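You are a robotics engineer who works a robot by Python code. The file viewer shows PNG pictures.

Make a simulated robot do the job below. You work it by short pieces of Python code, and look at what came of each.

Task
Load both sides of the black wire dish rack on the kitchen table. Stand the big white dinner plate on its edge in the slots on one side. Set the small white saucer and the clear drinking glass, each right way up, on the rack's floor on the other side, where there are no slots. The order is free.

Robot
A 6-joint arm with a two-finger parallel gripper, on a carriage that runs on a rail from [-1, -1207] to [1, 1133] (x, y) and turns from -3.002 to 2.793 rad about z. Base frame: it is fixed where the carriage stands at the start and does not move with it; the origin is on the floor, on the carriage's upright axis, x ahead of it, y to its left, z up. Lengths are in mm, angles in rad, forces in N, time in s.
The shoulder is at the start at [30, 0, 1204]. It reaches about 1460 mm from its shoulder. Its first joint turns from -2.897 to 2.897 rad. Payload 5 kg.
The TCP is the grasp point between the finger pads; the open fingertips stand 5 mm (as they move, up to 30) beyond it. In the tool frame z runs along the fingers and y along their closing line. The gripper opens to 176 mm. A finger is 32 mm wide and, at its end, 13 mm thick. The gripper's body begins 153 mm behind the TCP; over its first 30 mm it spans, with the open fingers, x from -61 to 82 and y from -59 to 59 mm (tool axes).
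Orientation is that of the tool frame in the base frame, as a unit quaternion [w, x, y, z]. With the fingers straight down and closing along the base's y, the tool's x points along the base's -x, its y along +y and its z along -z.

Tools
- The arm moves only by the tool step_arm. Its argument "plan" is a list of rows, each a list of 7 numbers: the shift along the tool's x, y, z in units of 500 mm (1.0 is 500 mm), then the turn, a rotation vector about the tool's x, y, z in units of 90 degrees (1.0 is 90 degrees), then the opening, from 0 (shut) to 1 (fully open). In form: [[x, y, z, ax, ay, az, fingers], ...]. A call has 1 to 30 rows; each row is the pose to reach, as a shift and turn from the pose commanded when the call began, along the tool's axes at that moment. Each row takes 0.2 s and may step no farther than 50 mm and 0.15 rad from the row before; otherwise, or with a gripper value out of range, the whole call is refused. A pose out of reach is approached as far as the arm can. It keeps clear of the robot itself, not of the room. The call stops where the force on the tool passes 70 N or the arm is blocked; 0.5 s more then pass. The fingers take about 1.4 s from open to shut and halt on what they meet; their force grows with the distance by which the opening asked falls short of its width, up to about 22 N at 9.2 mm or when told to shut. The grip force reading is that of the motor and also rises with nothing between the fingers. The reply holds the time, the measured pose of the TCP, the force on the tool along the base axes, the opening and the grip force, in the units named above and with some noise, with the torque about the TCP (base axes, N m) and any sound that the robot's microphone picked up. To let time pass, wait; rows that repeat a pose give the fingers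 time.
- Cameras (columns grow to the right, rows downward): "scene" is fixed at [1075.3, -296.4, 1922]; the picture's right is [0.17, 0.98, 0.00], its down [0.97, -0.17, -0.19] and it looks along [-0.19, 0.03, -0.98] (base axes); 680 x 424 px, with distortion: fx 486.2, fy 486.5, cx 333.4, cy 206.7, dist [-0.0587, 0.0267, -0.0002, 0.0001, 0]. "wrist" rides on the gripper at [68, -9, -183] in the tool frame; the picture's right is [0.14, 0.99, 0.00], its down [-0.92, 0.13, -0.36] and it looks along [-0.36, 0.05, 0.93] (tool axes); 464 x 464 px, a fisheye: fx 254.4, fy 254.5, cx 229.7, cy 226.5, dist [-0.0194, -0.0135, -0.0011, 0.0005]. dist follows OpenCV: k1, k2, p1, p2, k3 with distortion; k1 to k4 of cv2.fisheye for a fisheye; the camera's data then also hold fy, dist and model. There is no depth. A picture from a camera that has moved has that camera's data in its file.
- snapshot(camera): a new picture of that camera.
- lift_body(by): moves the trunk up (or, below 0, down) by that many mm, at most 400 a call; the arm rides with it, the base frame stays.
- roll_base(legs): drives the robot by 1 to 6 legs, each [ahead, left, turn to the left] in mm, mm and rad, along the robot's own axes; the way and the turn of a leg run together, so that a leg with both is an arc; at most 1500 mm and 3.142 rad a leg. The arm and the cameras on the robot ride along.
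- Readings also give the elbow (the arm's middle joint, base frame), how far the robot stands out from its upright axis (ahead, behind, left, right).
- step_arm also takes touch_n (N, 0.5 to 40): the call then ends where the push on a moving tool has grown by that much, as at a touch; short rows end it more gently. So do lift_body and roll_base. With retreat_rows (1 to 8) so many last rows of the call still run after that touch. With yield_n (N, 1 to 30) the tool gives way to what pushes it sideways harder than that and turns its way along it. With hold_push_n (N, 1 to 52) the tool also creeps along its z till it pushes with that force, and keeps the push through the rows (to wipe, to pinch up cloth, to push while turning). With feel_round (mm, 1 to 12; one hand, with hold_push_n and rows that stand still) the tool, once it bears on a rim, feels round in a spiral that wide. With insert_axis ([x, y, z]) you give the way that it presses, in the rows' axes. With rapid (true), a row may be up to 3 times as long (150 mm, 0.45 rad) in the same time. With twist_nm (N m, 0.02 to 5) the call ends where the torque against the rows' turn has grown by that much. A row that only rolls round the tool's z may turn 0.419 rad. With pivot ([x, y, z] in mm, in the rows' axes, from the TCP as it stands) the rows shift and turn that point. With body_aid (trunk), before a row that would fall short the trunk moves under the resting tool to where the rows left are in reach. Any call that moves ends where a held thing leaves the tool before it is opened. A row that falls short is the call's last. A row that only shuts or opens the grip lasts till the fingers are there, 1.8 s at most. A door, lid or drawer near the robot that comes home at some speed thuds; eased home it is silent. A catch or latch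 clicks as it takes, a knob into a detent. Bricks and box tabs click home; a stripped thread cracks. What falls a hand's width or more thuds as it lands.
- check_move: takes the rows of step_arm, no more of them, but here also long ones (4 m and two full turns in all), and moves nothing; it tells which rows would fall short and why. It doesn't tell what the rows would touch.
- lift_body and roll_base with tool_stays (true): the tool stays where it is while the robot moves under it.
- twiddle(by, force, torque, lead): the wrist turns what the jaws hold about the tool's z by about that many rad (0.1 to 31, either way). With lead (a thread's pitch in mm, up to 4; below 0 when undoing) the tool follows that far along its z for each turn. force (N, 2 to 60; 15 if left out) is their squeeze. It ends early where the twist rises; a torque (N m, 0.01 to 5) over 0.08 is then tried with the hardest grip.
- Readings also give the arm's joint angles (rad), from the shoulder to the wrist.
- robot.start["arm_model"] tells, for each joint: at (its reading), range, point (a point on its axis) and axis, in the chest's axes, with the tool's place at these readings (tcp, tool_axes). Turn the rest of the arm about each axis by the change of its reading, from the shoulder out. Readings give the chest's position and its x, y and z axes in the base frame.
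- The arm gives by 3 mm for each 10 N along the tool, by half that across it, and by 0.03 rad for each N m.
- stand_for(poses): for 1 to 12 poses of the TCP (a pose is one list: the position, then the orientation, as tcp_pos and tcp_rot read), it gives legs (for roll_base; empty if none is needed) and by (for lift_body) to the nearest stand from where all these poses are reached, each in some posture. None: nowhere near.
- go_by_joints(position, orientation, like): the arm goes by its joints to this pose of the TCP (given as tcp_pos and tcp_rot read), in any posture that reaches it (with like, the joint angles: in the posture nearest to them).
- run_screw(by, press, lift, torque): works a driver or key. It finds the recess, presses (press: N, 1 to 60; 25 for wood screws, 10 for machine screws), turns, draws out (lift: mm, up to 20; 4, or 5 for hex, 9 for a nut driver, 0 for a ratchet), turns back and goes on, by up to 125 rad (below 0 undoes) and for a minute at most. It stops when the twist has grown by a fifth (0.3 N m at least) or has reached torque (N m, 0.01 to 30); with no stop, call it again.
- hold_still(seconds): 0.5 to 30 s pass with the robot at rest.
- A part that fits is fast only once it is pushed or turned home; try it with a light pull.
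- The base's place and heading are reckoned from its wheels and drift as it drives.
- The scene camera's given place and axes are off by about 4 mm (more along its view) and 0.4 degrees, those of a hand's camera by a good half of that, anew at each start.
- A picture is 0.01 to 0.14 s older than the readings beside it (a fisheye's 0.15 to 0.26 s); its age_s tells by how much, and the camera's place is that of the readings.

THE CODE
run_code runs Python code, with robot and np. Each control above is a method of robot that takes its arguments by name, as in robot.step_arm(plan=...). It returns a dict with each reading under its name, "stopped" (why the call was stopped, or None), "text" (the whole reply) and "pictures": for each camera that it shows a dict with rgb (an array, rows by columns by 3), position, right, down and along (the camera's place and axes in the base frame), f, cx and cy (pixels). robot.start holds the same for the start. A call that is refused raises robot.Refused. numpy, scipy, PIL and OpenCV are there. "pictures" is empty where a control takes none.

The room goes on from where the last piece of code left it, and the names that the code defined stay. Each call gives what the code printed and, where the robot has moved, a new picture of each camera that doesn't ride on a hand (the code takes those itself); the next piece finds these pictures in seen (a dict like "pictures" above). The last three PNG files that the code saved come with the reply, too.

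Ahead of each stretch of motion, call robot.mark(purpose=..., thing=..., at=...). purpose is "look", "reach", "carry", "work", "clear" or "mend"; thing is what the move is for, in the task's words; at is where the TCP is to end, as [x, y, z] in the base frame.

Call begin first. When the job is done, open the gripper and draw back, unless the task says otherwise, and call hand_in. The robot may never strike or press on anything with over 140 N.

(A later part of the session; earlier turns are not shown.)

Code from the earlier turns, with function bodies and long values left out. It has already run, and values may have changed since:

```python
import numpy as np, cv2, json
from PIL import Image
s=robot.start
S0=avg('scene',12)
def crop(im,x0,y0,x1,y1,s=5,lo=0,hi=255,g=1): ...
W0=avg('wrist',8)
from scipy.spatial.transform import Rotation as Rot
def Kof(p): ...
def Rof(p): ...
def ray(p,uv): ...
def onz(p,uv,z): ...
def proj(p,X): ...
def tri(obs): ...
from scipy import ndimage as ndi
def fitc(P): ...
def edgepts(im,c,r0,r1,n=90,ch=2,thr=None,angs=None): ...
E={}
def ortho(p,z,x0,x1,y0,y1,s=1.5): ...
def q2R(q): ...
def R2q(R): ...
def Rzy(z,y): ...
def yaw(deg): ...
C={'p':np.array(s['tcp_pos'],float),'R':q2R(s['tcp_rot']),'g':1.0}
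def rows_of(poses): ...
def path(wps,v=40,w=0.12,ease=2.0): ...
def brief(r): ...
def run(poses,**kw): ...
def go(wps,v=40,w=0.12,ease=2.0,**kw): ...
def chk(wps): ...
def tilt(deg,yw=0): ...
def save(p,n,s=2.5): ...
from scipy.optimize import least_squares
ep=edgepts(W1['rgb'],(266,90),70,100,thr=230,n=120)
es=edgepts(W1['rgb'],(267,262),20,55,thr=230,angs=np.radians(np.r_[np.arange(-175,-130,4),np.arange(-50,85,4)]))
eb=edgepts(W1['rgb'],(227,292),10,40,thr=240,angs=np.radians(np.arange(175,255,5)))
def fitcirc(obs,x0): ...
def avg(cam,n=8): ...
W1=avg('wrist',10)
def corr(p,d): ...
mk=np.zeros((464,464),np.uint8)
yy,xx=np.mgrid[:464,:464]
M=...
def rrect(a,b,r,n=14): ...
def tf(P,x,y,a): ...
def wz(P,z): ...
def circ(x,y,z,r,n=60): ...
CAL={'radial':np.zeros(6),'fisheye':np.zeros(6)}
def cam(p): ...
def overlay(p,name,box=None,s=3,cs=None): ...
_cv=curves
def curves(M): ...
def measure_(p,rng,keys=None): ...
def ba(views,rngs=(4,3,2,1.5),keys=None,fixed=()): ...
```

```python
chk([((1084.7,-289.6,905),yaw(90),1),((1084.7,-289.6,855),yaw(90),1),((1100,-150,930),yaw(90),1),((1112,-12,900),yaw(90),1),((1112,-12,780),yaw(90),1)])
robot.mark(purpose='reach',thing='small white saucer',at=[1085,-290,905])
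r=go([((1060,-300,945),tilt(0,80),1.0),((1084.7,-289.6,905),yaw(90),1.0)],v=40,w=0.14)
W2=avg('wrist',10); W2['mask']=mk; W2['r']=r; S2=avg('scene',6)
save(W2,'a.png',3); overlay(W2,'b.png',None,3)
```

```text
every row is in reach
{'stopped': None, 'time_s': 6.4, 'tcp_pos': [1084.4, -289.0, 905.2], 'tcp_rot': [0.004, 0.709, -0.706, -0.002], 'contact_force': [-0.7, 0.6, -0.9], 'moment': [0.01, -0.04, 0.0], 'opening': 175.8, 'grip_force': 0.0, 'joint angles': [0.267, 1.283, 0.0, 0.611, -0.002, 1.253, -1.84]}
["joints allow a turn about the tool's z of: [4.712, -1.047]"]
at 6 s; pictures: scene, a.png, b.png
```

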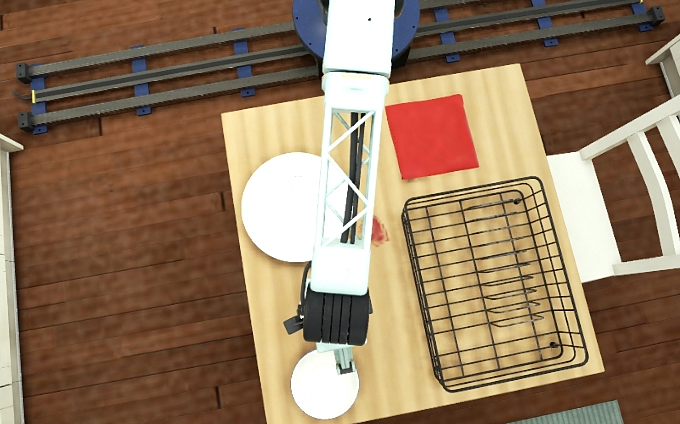

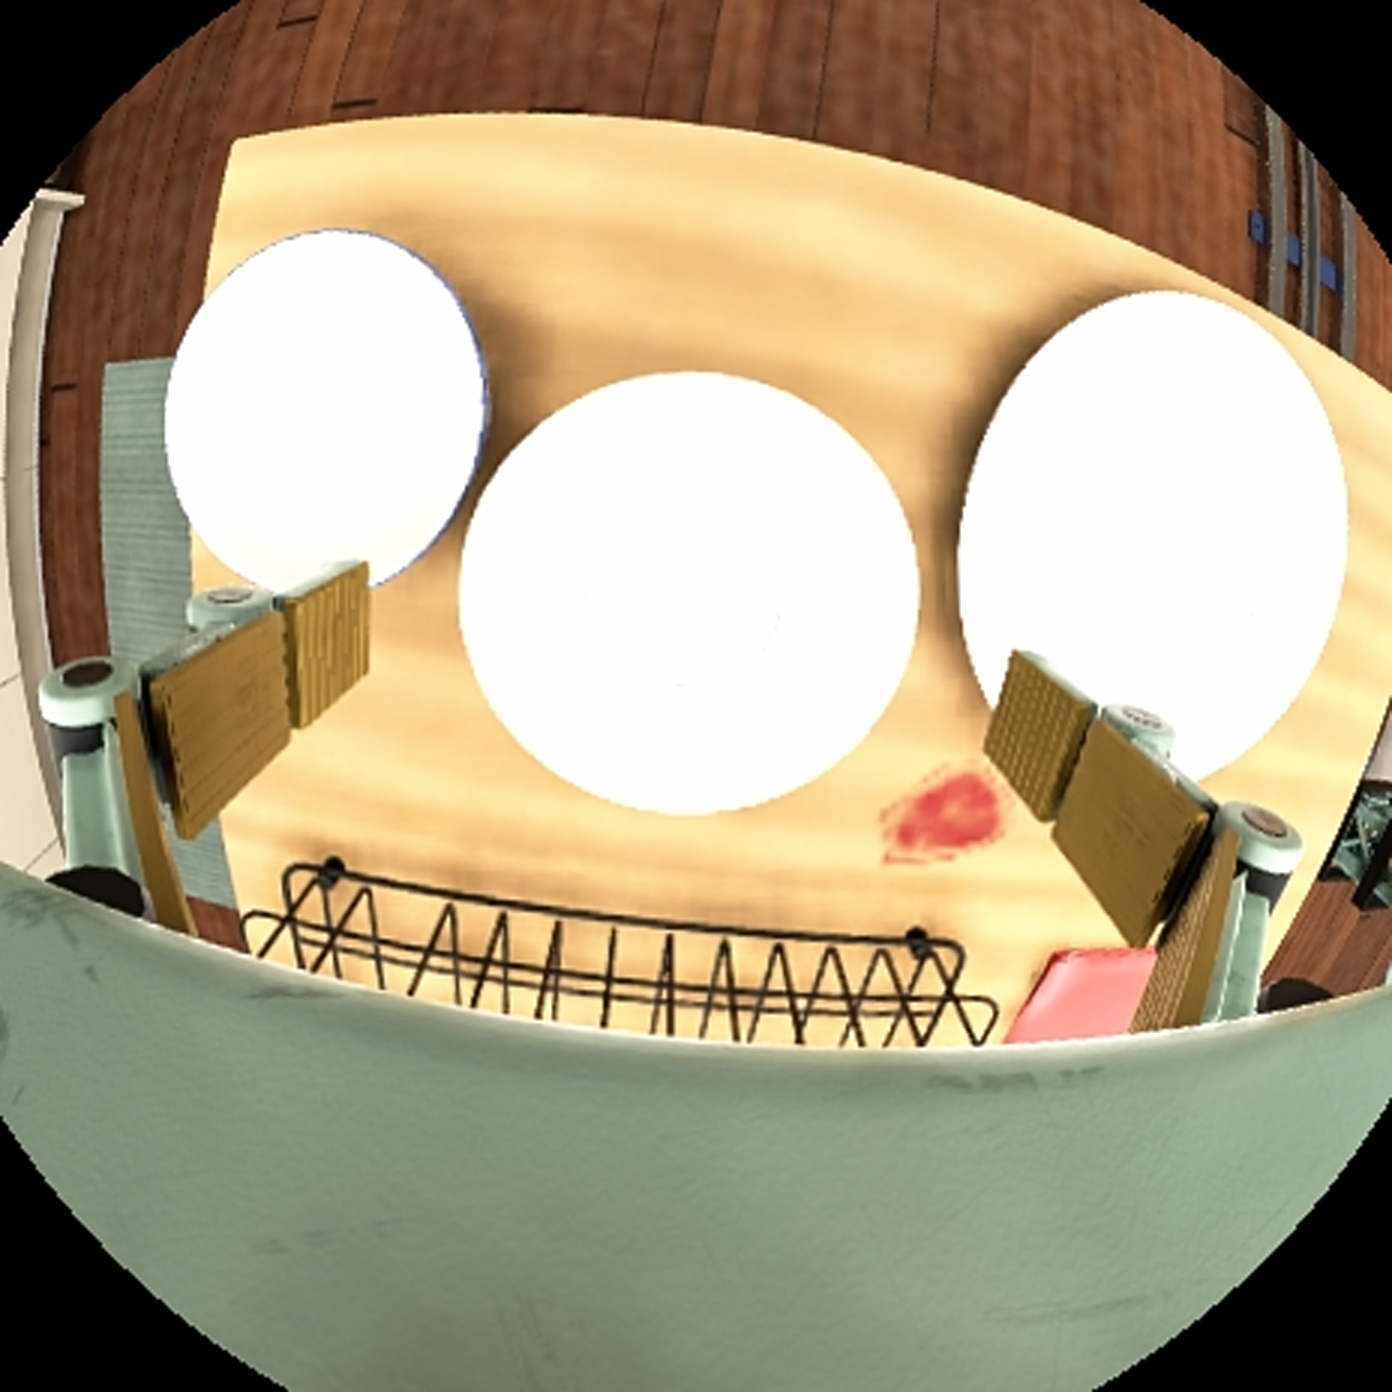

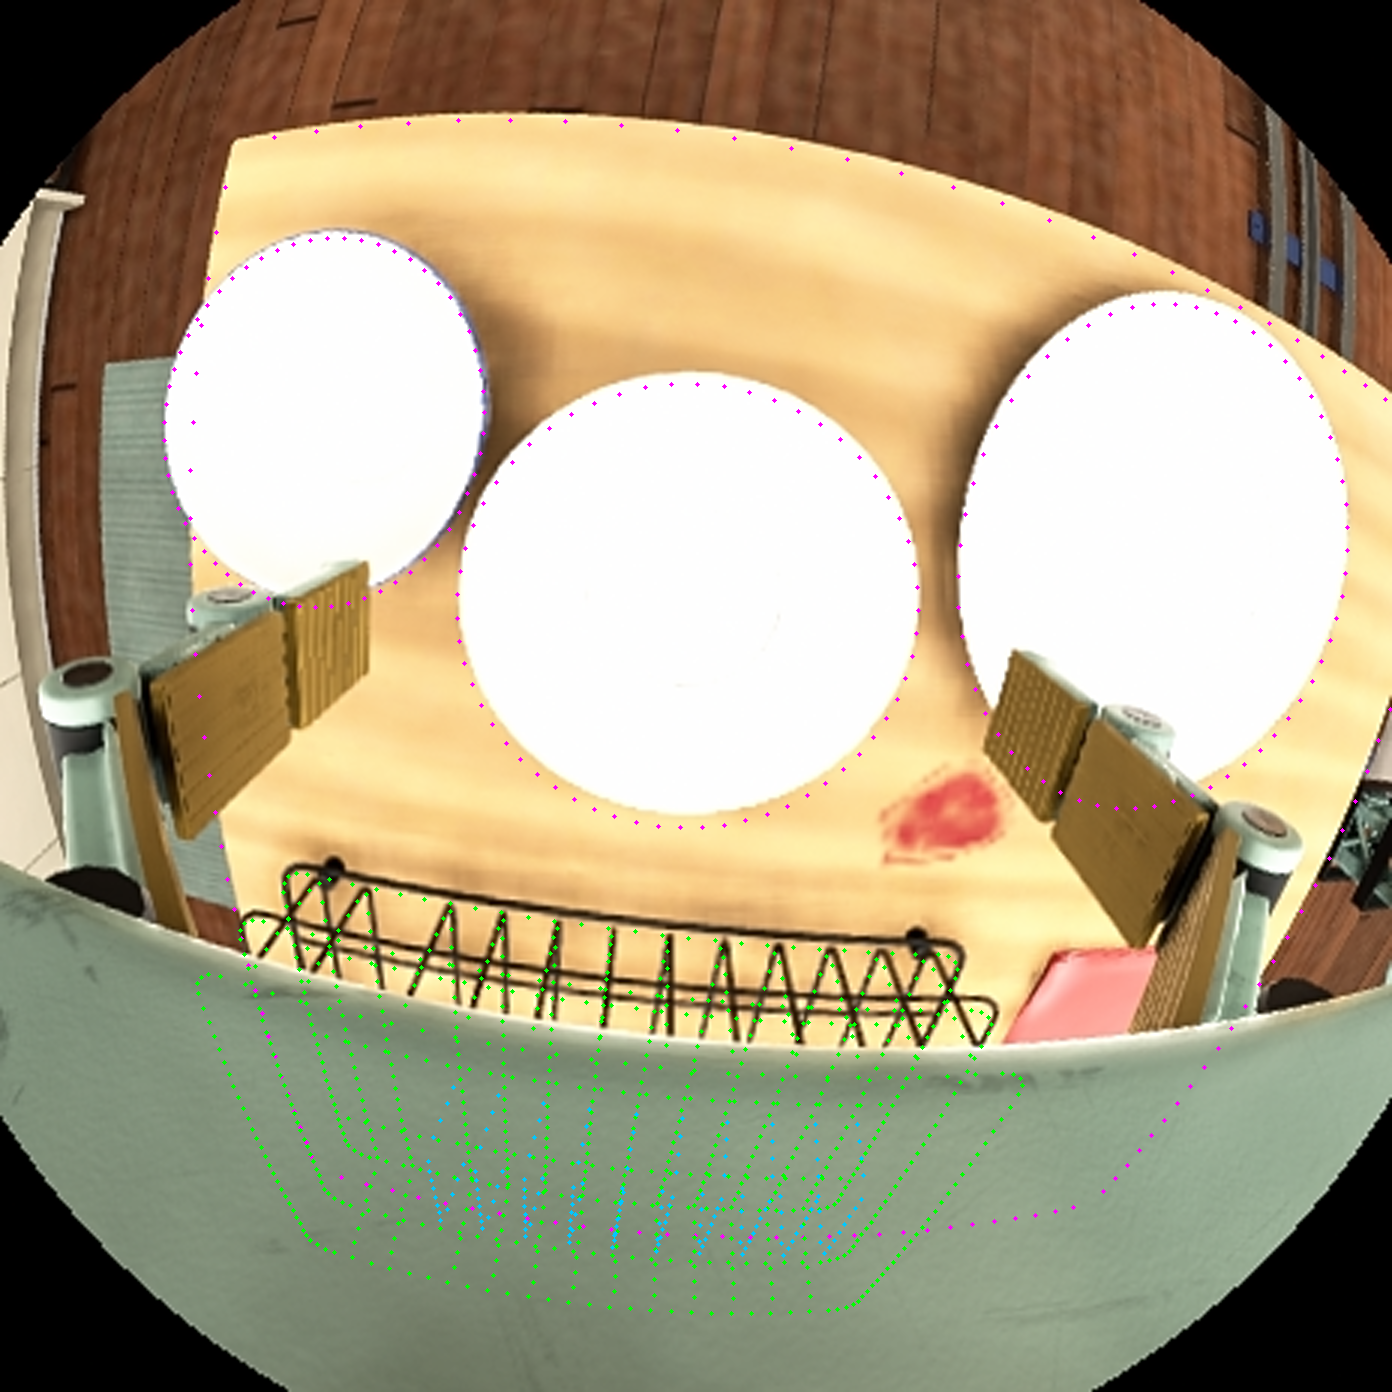

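```python
W2['skip']=('t2',)
ba([S0,W0,W1,W2],(6,4),keys=('t','c','w_rim0'))
ba([S0,W0,W1,W2],(2,1.5))
Image.fromarray(crop(W2['rgb'],140,90,464,280,5,lo=240)).save('a.png')
overlay(W2,'b.png',(0,0,464,360),3)
def toolcam(p):
    q=cam(p); r=p['r']; R=q2R(r['tcp_rot']).inv(); t=dict(q)
    t['position']=R.apply(q['position']-np.array(r['tcp_pos']))
    for k in('right','down','along'): t[k]=R.apply(q[k])
    return t
T2=toolcam(W2); print(T2['position'])
def onplane(p,uv,n,d):
    D=ray(p,uv); o=np.array(p['position']); n=np.array(n,float); return o+D*((d-o@n)/(D@n))[:,None]
print(onplane(T2,np.array([(371,562),(369,674),(303,728),(297,600),(190,838),(163,686)])/3-.5,(0,1,0),-88))
print(onplane(T2,np.array([(1013,650),(983,748),(1042,820),(1083,708),(1133,947),(1200,812)])/3-.5,(0,1,0),88))
```

```text
6 [348, 46, 198, 222] 51.6
4 [351, 47, 199, 229] 44.9
tz=740.3(2.7) tx=951.5(1.1) ty=-87.4(1.2) ta=-0.1(0.1) thx=404.3(1.4) thy=404.4(1.5) px=831.6(0.8) py=-335.1(1.0) pz=767.2(2.7) pr=136.7(0.5) sx=1086.1(1.1) sy=-290.8(1.0) sz=852.5(2.5) sr=76.2(0.3) bx=1244.3(1.7) by=-341.0(1.3) bz=811.4(2.7) br=75.0(0.3) rx=1093.6(1.5) ry=65.0(1.6) ra=-0.0(0.2) a0=204.4(0.8) b0=153.5(0.7) z0=762.0(2.8) a1=208.0(15.0) b1=157.1(15.0) z1=815.6(15.0) a2=209.8(15.0) b2=159.1(15.0) z2=864.6(15.0) cr=18.9(1.3) u0=-177.6(15.0) du=30.4(15.0) u10=147.2(15.0) u11=177.5(15.0) zc=763.3(15.0) v0=-89.3(15.0) v1=-3.2(15.0) v2=100.7(15.0) zl=760.1(15.0) l0=-2.7(15.0) l1=-3.1(15.0) l2=100.1(15.0) l3=101.8(15.0) lz=838.9(15.0) ll=6.2(15.0)
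{'radial': [2.88, 0.55, -7.74, 0.17, 0.29, 0.44], 'fisheye': [-2.18, -0.15, 0.2, 0.27, 0.05, 0.03]} [[-0.02, 0.04, 0.25, -0.01, -0.01, -0.04], [-0.29, -0.63, 0.49, 0.32, 0.07, -0.18], [0.04, 0.57, -0.73, -0.23, -0.04, 0.23]]
2 [772, 47, 357, 315] 54.5
1.5 [769, 47, 358, 310] 51.4
tz=740.7(2.5) tx=951.0(1.0) ty=-87.7(1.1) ta=-0.1(0.1) thx=403.9(1.3) thy=404.0(1.4) px=831.4(0.8) py=-335.1(0.9) pz=767.6(2.5) pr=136.6(0.5) sx=1085.9(1.1) sy=-290.8(1.0) sz=852.7(2.3) sr=76.2(0.3) bx=1243.9(1.6) by=-340.9(1.3) bz=811.6(2.5) br=74.9(0.3) rx=1093.0(1.4) ry=64.6(1.4) ra=-0.1(0.1) a0=204.1(0.8) b0=153.2(0.6) z0=762.4(2.5) a1=207.9(0.8) b1=157.0(0.6) z1=815.1(2.4) a2=209.6(0.8) b2=158.8(0.6) z2=864.2(2.3) cr=18.4(0.8) u0=-177.4(0.7) du=30.4(0.1) u10=147.0(0.6) u11=177.3(0.7) zc=762.9(2.5) v0=-89.1(0.6) v1=-3.1(0.6) v2=100.7(0.8) zl=759.4(2.6) l0=-2.7(2.3) l1=-3.6(2.4) l2=100.5(6.9) l3=101.0(4.0) lz=838.1(2.6) ll=6.1(0.4)
{'radial': [3.8, 1.73, -7.28, 0.24, 0.24, 0.44], 'fisheye': [-2.18, -0.03, 0.11, 0.28, 0.08, 0.03]} [[-0.02, 0.03, 0.24, -0.01, -0.01, -0.05], [-0.31, -0.62, 0.47, 0.33, 0.05, -0.18], [0.07, 0.58, -0.71, -0.24, -0.02, 0.24]]
[  69.   -10.7 -183.9]
[[ 20.  -88.   -0.9]
 [-10.8 -88.   -2.5]
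 [ -8.2 -88.  -43.5]
 [ 21.5 -88.  -43. ]
 [ -6.9 -88.  -92.4]
 [ 21.7 -88.  -92.5]]
[[ 16.8  88.    6.4]
 [-14.6  88.    7.6]
 [-13.   88.  -36.5]
 [ 17.8  88.  -37.5]
 [-12.4  88.  -87.3]
 [ 19.1  88.  -88. ]]
at 6 s; pictures: a.png, b.png
```

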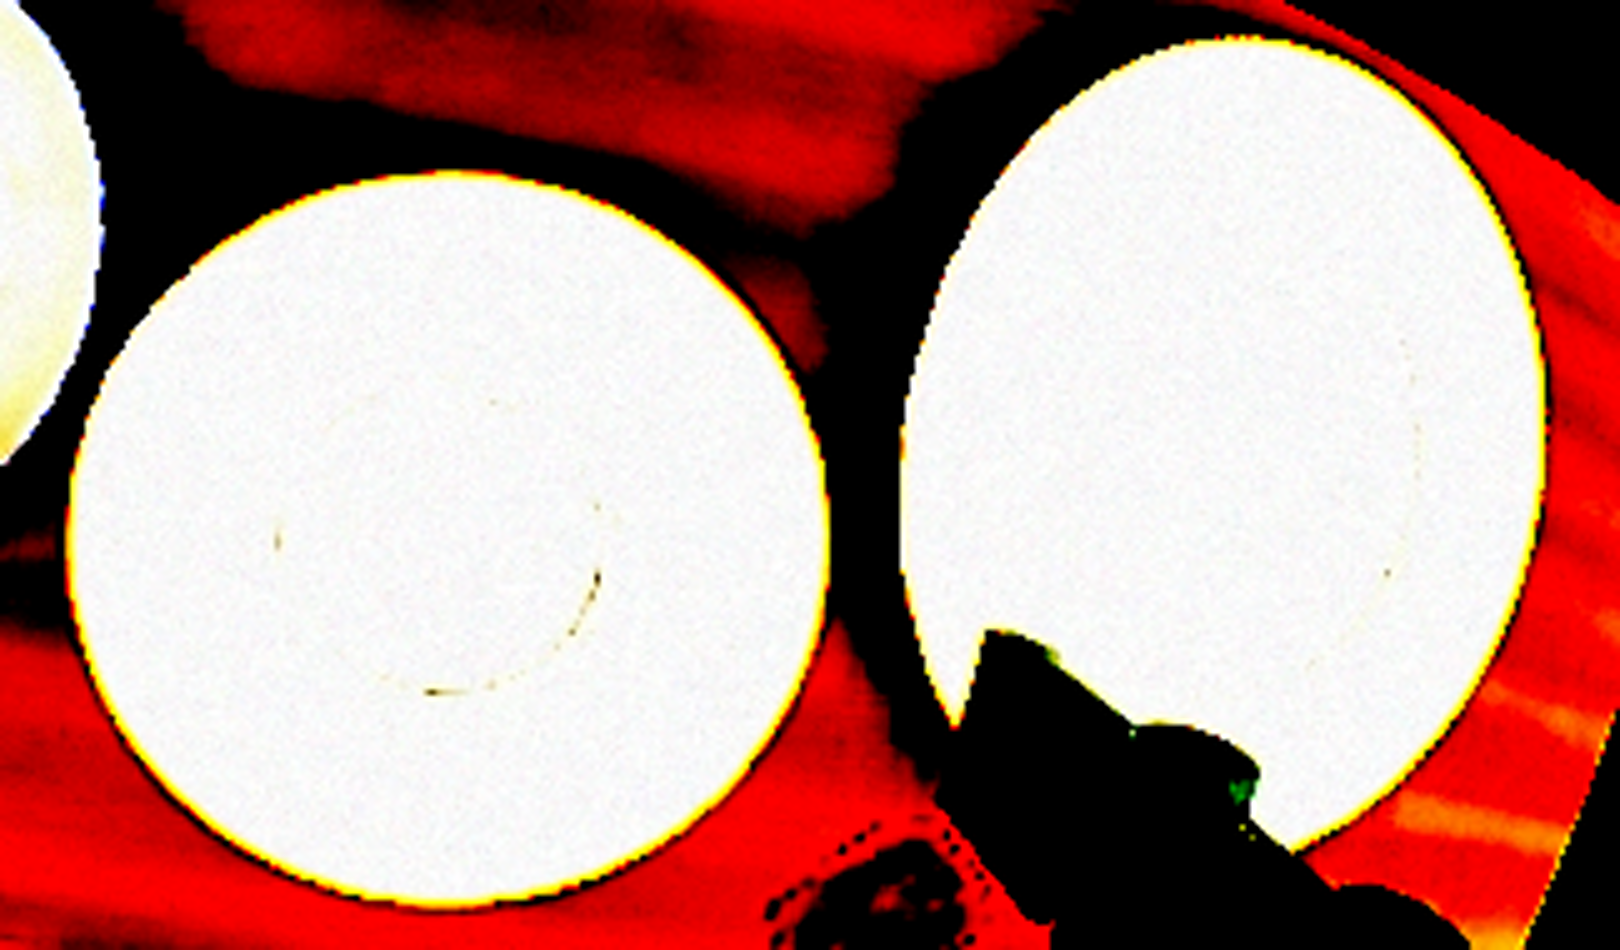

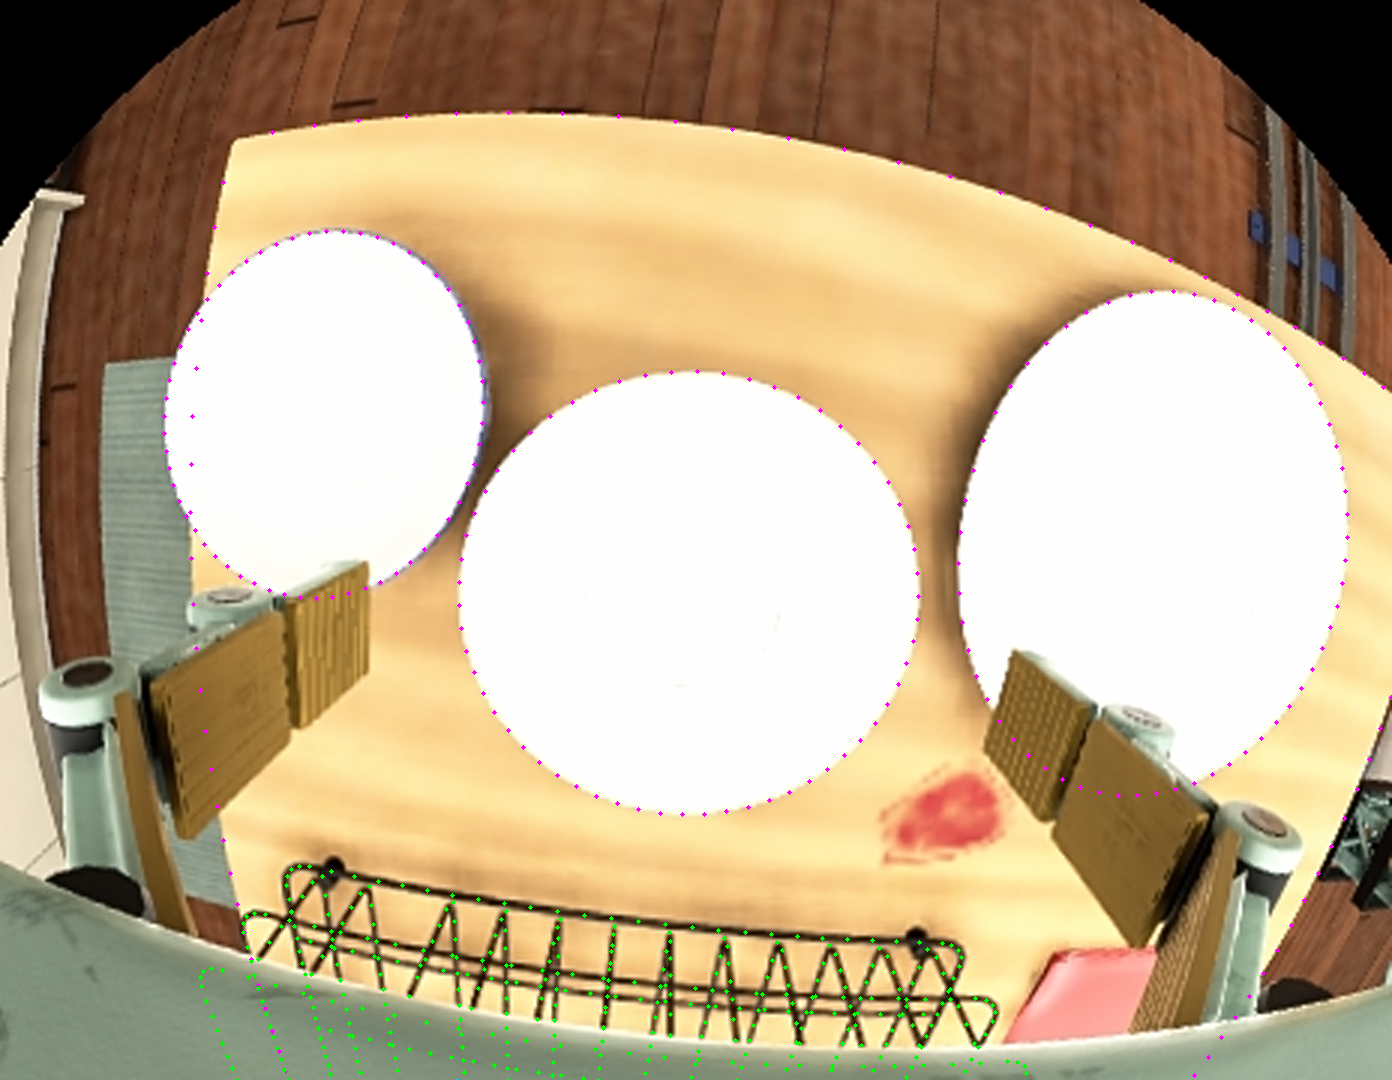

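```python
def well(obs,c,z0,r0):
    f=lambda x: np.concatenate([np.hypot(*(onz(cam(p),e,x[0])[:,:2]-c).T)-x[1] for p,e in obs])
    r=least_squares(f,[z0,r0]); return r.x,np.round(r.fun,1)
px=lambda L,s,o: (np.array(L)+.5)/s-.5+o
print(well([(W2,px([(277,540),(432,692),(492,686),(571,633),(597,578),(597,507),(493,402),(350,412)],5,(140,90)))],(M['sx'],M['sy']),845,32))
print(well([(W2,px([(1388,572),(1417,430),(1412,378),(1311,666)],5,(140,90))),(W1,px([(489,170),(474,166),(638,317),(646,353),(641,406),(350,174),(415,161)],4,(160,0))),(S0,px([(302,186),(322,186),(418,241),(214,229)],4,(220,130)))],(M['px'],M['py']),750,78))
for p,(tp,tq) in ((W0,(s['tcp_pos'],s['tcp_rot'])),(W1,([900.7,-369.4,981.1],[0.172,0.002,0.985,-0.002])),(W2,(r['tcp_pos'],r['tcp_rot']))):
    R=q2R(tq).inv(); print(R.apply(p['position']-tp),np.round(R.apply(p['along']),4).tolist(),np.round(R.apply(p['right']),4).tolist())
for p,(tp,R) in ((W1,((900,-370,980),tilt(20))),(W2,(C['p'],C['R']))):
    R=R.inv(); print('cmd',R.apply(p['position']-tp),np.round(R.apply(p['along']),4).tolist(),np.round(R.apply(p['right']),4).tolist())
Image.fromarray(np.hstack([crop(W0['rgb'],45,175,135,290,8),crop(W1['rgb'],320,205,410,320,8)])).save('a.png')
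```

```text
(array([836.2,  32.7]), array([ 2.6, -0. , -0.2, -0.4, -0.8, -1. , -1.6,  1.4]))
(array([748.,  80.]), array([ 0.1, -0.5,  0.2,  0.2, -0.1,  0. , -0.3,  0.5,  0.2, -0.1,  0. ,
       -0.1, -0.1, -0.2,  0.1]))
[  65.8   -9.9 -183.5] [-0.3586, 0.0487, 0.9322] [0.1377, 0.9905, 0.0013]
[  67.7  -10.1 -183.5] [-0.3593, 0.0531, 0.9317] [0.1408, 0.99, -0.0022]
[  69.6   -8.7 -183.2] [-0.3611, 0.048, 0.9313] [0.1376, 0.9905, 0.0023]
cmd [  66.1   -8.4 -184.5] [-0.3563, 0.0476, 0.9331] [0.1376, 0.9905, 0.002]
cmd [  68.4  -10.2 -183.5] [-0.3582, 0.0574, 0.9319] [0.1418, 0.9899, -0.0065]
at 6 s; pictures: a.png
```

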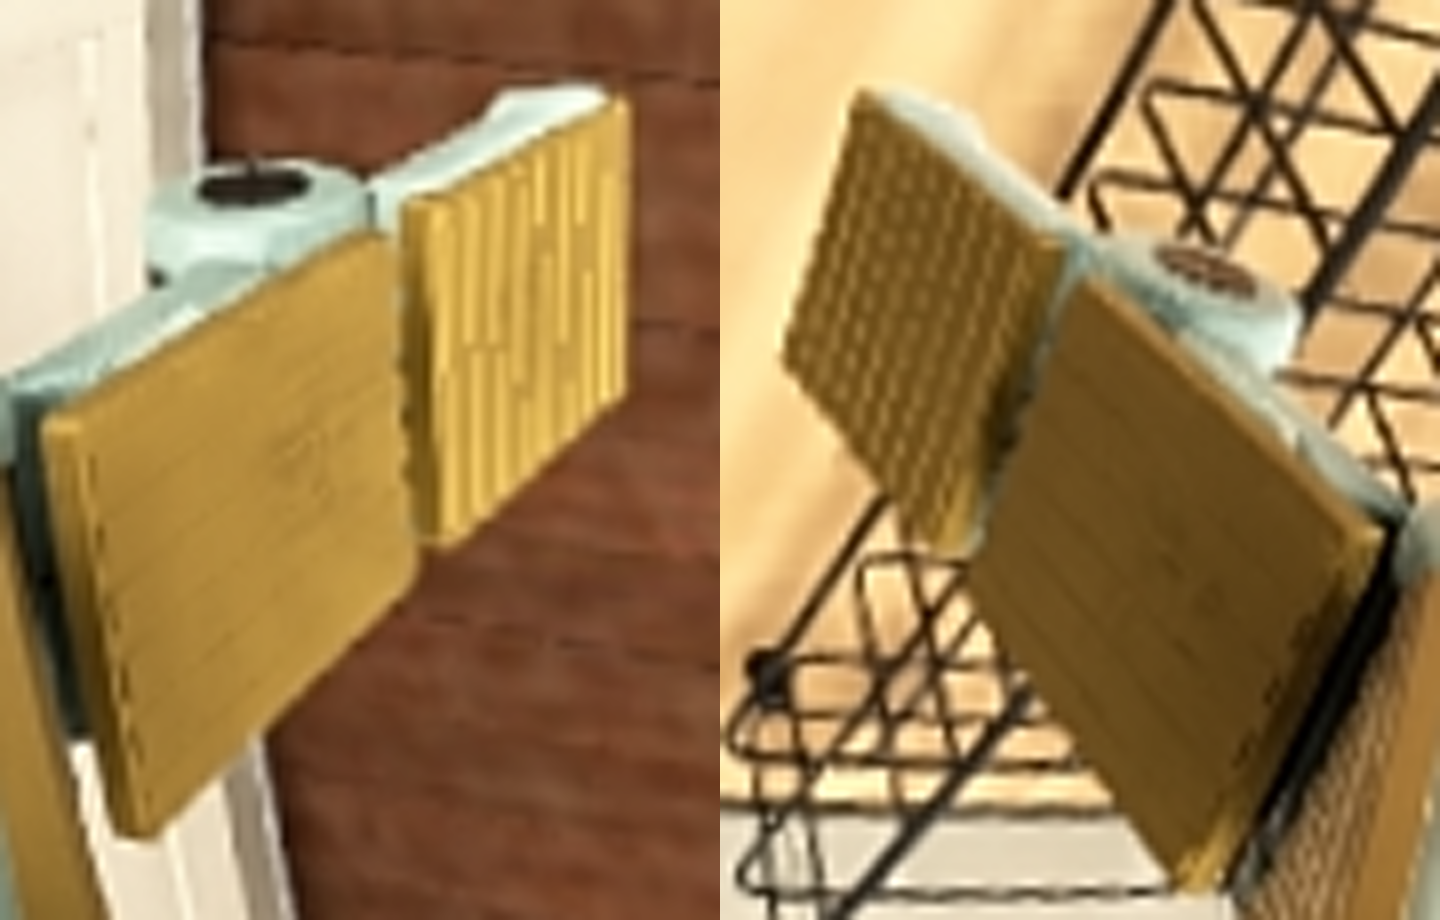

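```python
al=np.array([-0.359,0.051,0.932]); ri=np.array([0.139,0.990,0]); 
TN=dict(W2); TN.update(position=np.array([67.7,-9.3,-183.3]),along=al,right=ri,down=np.cross(al,ri)); TN.pop('dd')
FL=px([(630,97),(628,394),(432,208),(447,545),(78,428),(150,838)],8,(45,175))
FR=px([(133,92),(61,362),(322,245),(217,547),(635,540),(458,888)],8,(320,205))
def fing(d):
    t=corr(TN,d); L=onplane(t,FL,(0,1,0),-87.9); R=onplane(t,FR,(0,1,0),87.9); return L,R
def fres(d):
    L,R=fing(d); Lm=(L[::2]+L[1::2])/2; Rm=(R[::2]+R[1::2])/2
    return np.r_[Lm[:,0]/.6,Rm[:,0]/.6,(Lm[:,2]-Rm[:,2])/1.2,((Lm[0,2]+Rm[0,2])/2-4.5)/1.2]
print(*fing(np.zeros(6)))
rr=least_squares(lambda d:np.r_[fres(d),d/np.array([2,2,3,.22,.22,.22])],np.zeros(6)); print(np.round(rr.x,2).tolist()); print(*fing(rr.x))
import inspect
def ba(views,rngs=(2,1.5),keys=None,fixed=()):
    names=[k for k in M if k not in fixed]; wv=[p for p in views if p['model']=='fisheye']
    for rng in rngs:
        obs=[measure_(p,rng,keys) for p in views]
        cs=curves(M); off={}; o=0
        for k,P in cs.items(): off[k]=o; o+=len(P)
        O=[(np.array([off[k]+i for k,i,_,_ in ob],int),np.array([a[2] for a in ob]),np.array([a[3] for a in ob]),np.array([a[0][0]!='w' for a in ob])) for ob in obs]
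        m0=np.array([M[k] for k in names],float); n=len(names)
        x0=np.r_[m0,CAL['radial'],CAL['fisheye'],np.concatenate([p.get('dd',np.zeros(6)) for p in wv]),0.2,0.2]
        def f(x):
            m=dict(M); m.update(zip(names,x[:n])); A=np.vstack(list(curves(m).values())); res=[]; j=n+12
            for p,(ix,xy,nn,br) in zip(views,O):
                if p['model']=='radial': d=x[n:n+6]; b=x[-2]
                else: d=x[n+6:n+12]+x[j:j+6]; res.append(x[j:j+6]/np.array([.8,.8,.6,.2,.2,.2])); j+=6; b=x[-1]
                if len(ix)==0: continue
                sg=1
                e=(((proj(corr(p,d),A[ix])-xy)*nn).sum(1)+b*br)/0.4
                res.append(np.sign(e)*np.sqrt(np.log1p(e*e))*0.6)
            res+= [x[n:n+6]/np.array([4,4,6,.4,.4,.4]),x[n+6:n+12]/np.array([2,2,3,.22,.22,.22]),(x[:n]-m0)/15,fres(x[n+6:n+12]),x[-2:]/0.5]
            return np.concatenate(res)
        r=least_squares(f,x0,max_nfev=25); x=r.x
        M.update(zip(names,map(float,x[:n]))); CAL['radial']=x[n:n+6]; CAL['fisheye']=x[n+6:n+12]
        for i,p in enumerate(wv): p['dd']=x[n+12+6*i:n+18+6*i]
        print(rng,[len(o) for o in obs],round(r.cost,1),np.round(x[-2:],2).tolist())
    sd=np.sqrt(np.diag(np.linalg.inv(r.jac.T@r.jac)))
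    print(' '.join('%s=%.1f(%.1f)'%(k,M[k],e) for k,e in zip(names,sd))); print({k:np.round(v,2).tolist() for k,v in CAL.items()},[np.round(p['dd'],2).tolist() for p in wv])
ba([S0,W0,W1,W2])
```

```text
[[ 17.6 -87.9   3.7]
 [-14.3 -87.9   3.5]
 [ 18.3 -87.9 -39.4]
 [-11.8 -87.9 -39.8]
 [ 19.  -87.9 -89.6]
 [-10.8 -87.9 -89.4]] [[ 16.6  87.9   5.5]
 [-14.2  87.9   4.1]
 [ 18.   87.9 -38.4]
 [-12.1  87.9 -38.5]
 [ 18.3  87.9 -89.2]
 [-11.8  87.9 -88.3]]
[0.01, 3.13, 1.33, 0.29, -0.01, -0.01]
[[ 14.9 -87.9   4.8]
 [-17.1 -87.9   4.7]
 [ 15.4 -87.9 -38.5]
 [-14.8 -87.9 -38.7]
 [ 15.9 -87.9 -88.8]
 [-14.1 -87.9 -88.4]] [[ 14.4  87.9   5.3]
 [-16.4  87.9   4. ]
 [ 15.5  87.9 -38.5]
 [-14.5  87.9 -38.4]
 [ 15.6  87.9 -89.2]
 [-14.4  87.9 -88.1]]
2 [770, 47, 358, 309] 52.4 [0.26, 0.5]
1.5 [770, 47, 356, 307] 50.6 [0.26, 0.5]
tz=743.4(1.5) tx=949.8(0.9) ty=-86.9(1.3) ta=0.0(0.1) thx=400.1(1.2) thy=400.2(1.2) px=831.8(0.7) py=-332.7(0.8) pz=771.1(1.4) pr=134.8(0.5) sx=1084.1(0.8) sy=-288.5(0.8) sz=856.0(1.3) sr=74.8(0.4) bx=1240.9(1.2) by=-337.6(1.0) bz=814.1(1.5) br=73.6(0.4) rx=1090.3(1.2) ry=63.9(1.5) ra=0.0(0.1) a0=202.2(0.6) b0=151.8(0.5) z0=766.6(1.6) a1=205.9(0.6) b1=155.6(0.6) z1=818.7(1.5) a2=207.7(0.6) b2=157.4(0.5) z2=867.3(1.4) cr=18.3(0.8) u0=-175.8(0.6) du=30.1(0.1) u10=145.6(0.5) u11=175.6(0.6) zc=767.0(1.6) v0=-88.4(0.6) v1=-3.2(0.6) v2=99.7(0.7) zl=763.9(1.6) l0=-2.4(2.3) l1=-3.6(2.1) l2=99.2(6.7) l3=100.8(3.9) lz=841.8(1.8) ll=6.1(0.4)
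{'radial': [4.71, 1.74, -0.06, 0.28, 0.27, 0.29], 'fisheye': [-0.64, 3.13, 0.71, 0.25, 0.16, -0.05]} [[0.1, 0.12, 0.12, -0.04, 0.03, -0.09], [0.02, -1.47, 0.35, 0.45, 0.12, -0.17], [-0.38, 0.37, -0.88, -0.3, -0.01, 0.21]]
at 6 s; pictures: none, as the robot has not moved
```

```python
robot.mark(purpose='reach',thing='small white saucer',at=[1084,-289,860])
P=np.array([1084.2,-288.7,860.])
ps=path([(P,yaw(90),166/176)],v=16,ease=1.5)+[(P,yaw(90),o/176) for o in(158,152,146,138,138)]
r=run(ps)
W3=avg('wrist',8); W3['r']=r
overlay(W3,'a.png',(0,0,464,360),3)
```

```text
{'stopped': None, 'time_s': 9.2, 'tcp_pos': [1084.8, -286.9, 860.6], 'tcp_rot': [0.0, 0.707, -0.707, 0.0], 'contact_force': [-0.2, 0.5, 0.4], 'moment': [-0.02, -0.01, 0.02], 'opening': 148.4, 'grip_force': 19.8, 'joint angles': [0.267, 1.309, 0.0, 0.644, 0.0, 1.185, -1.84]}
['mean force: [-0.52, -0.16, -0.03]', "joints allow a turn about the tool's z of: [4.712, -1.047]"]
at 9 s; pictures: scene, a.png
```

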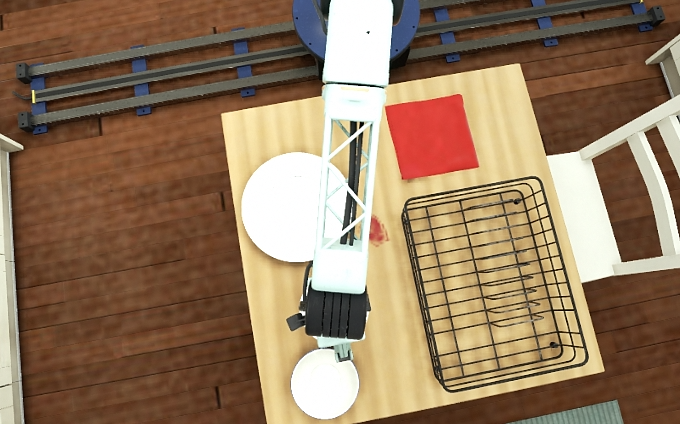

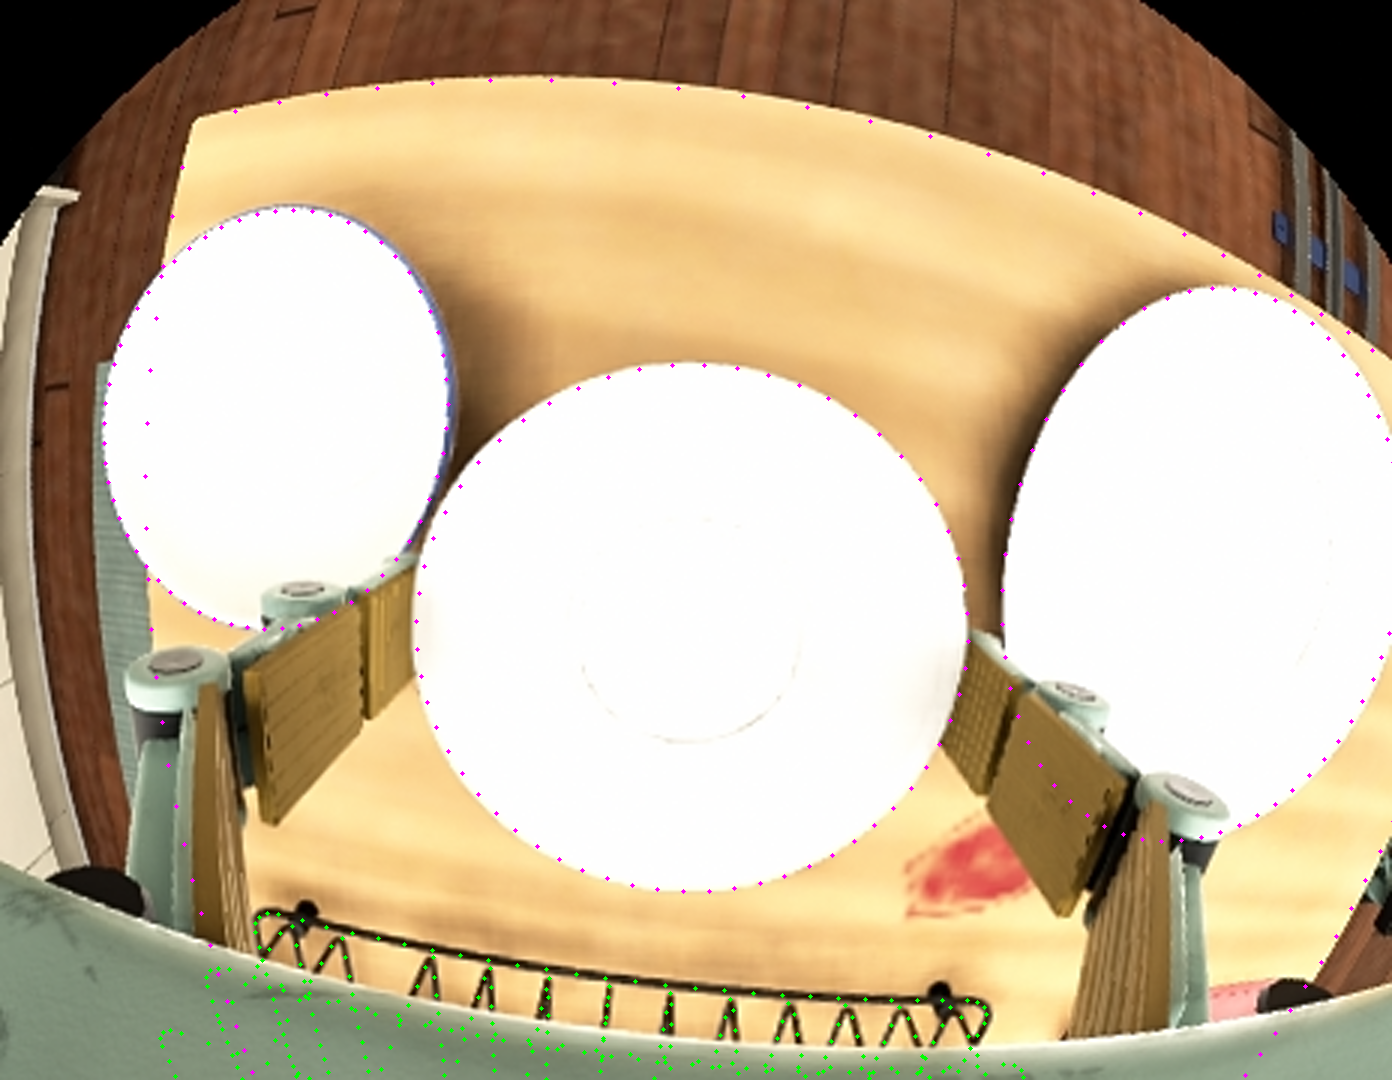

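```python
TC=corr(TN,CAL['fisheye'])
print(onplane(TC,px([(262,672),(274,822)],3,(0,0)),(0,1,0),-74.2),onplane(TC,px([(1118,795),(1058,913)],3,(0,0)),(0,1,0),74.2))
robot.mark(purpose='carry',thing='small white saucer',at=[1112,-14,905])
r=go([((1085,-283,895),yaw(90),138/176),((1098,-160,925),yaw(90),138/176),((1111,-30,917),yaw(90),138/176),((1112,-14.5,905),yaw(90),138/176)],v=32,ease=3)
W4=avg('wrist',10); W4['r']=r; S4=avg('scene',10)
overlay(W4,'a.png',(0,0,464,360),3); save(W4,'b.png',3)
Image.fromarray(crop(S4['rgb'],290,265,380,355,10)).save('c.png')
```

```text
[[ 15.9 -74.2 -78.3]
 [-12.7 -74.2 -79.7]] [[ 14.6  74.2 -81. ]
 [-13.6  74.2 -78.1]]
{'stopped': None, 'time_s': 12.2, 'tcp_pos': [1113.2, -13.6, 906.1], 'tcp_rot': [0.0, -0.707, 0.707, 0.001], 'contact_force': [-0.6, 0.3, -2.1], 'moment': [-0.01, -0.08, -0.01], 'opening': 148.4, 'grip_force': 20.5, 'joint angles': [0.014, 1.243, 0.0, 0.707, 0.002, 1.192, -1.585]}
["joints allow a turn about the tool's z of: [4.538, -1.396]"]
at 12 s; pictures: scene, a.png, b.png, c.png
```

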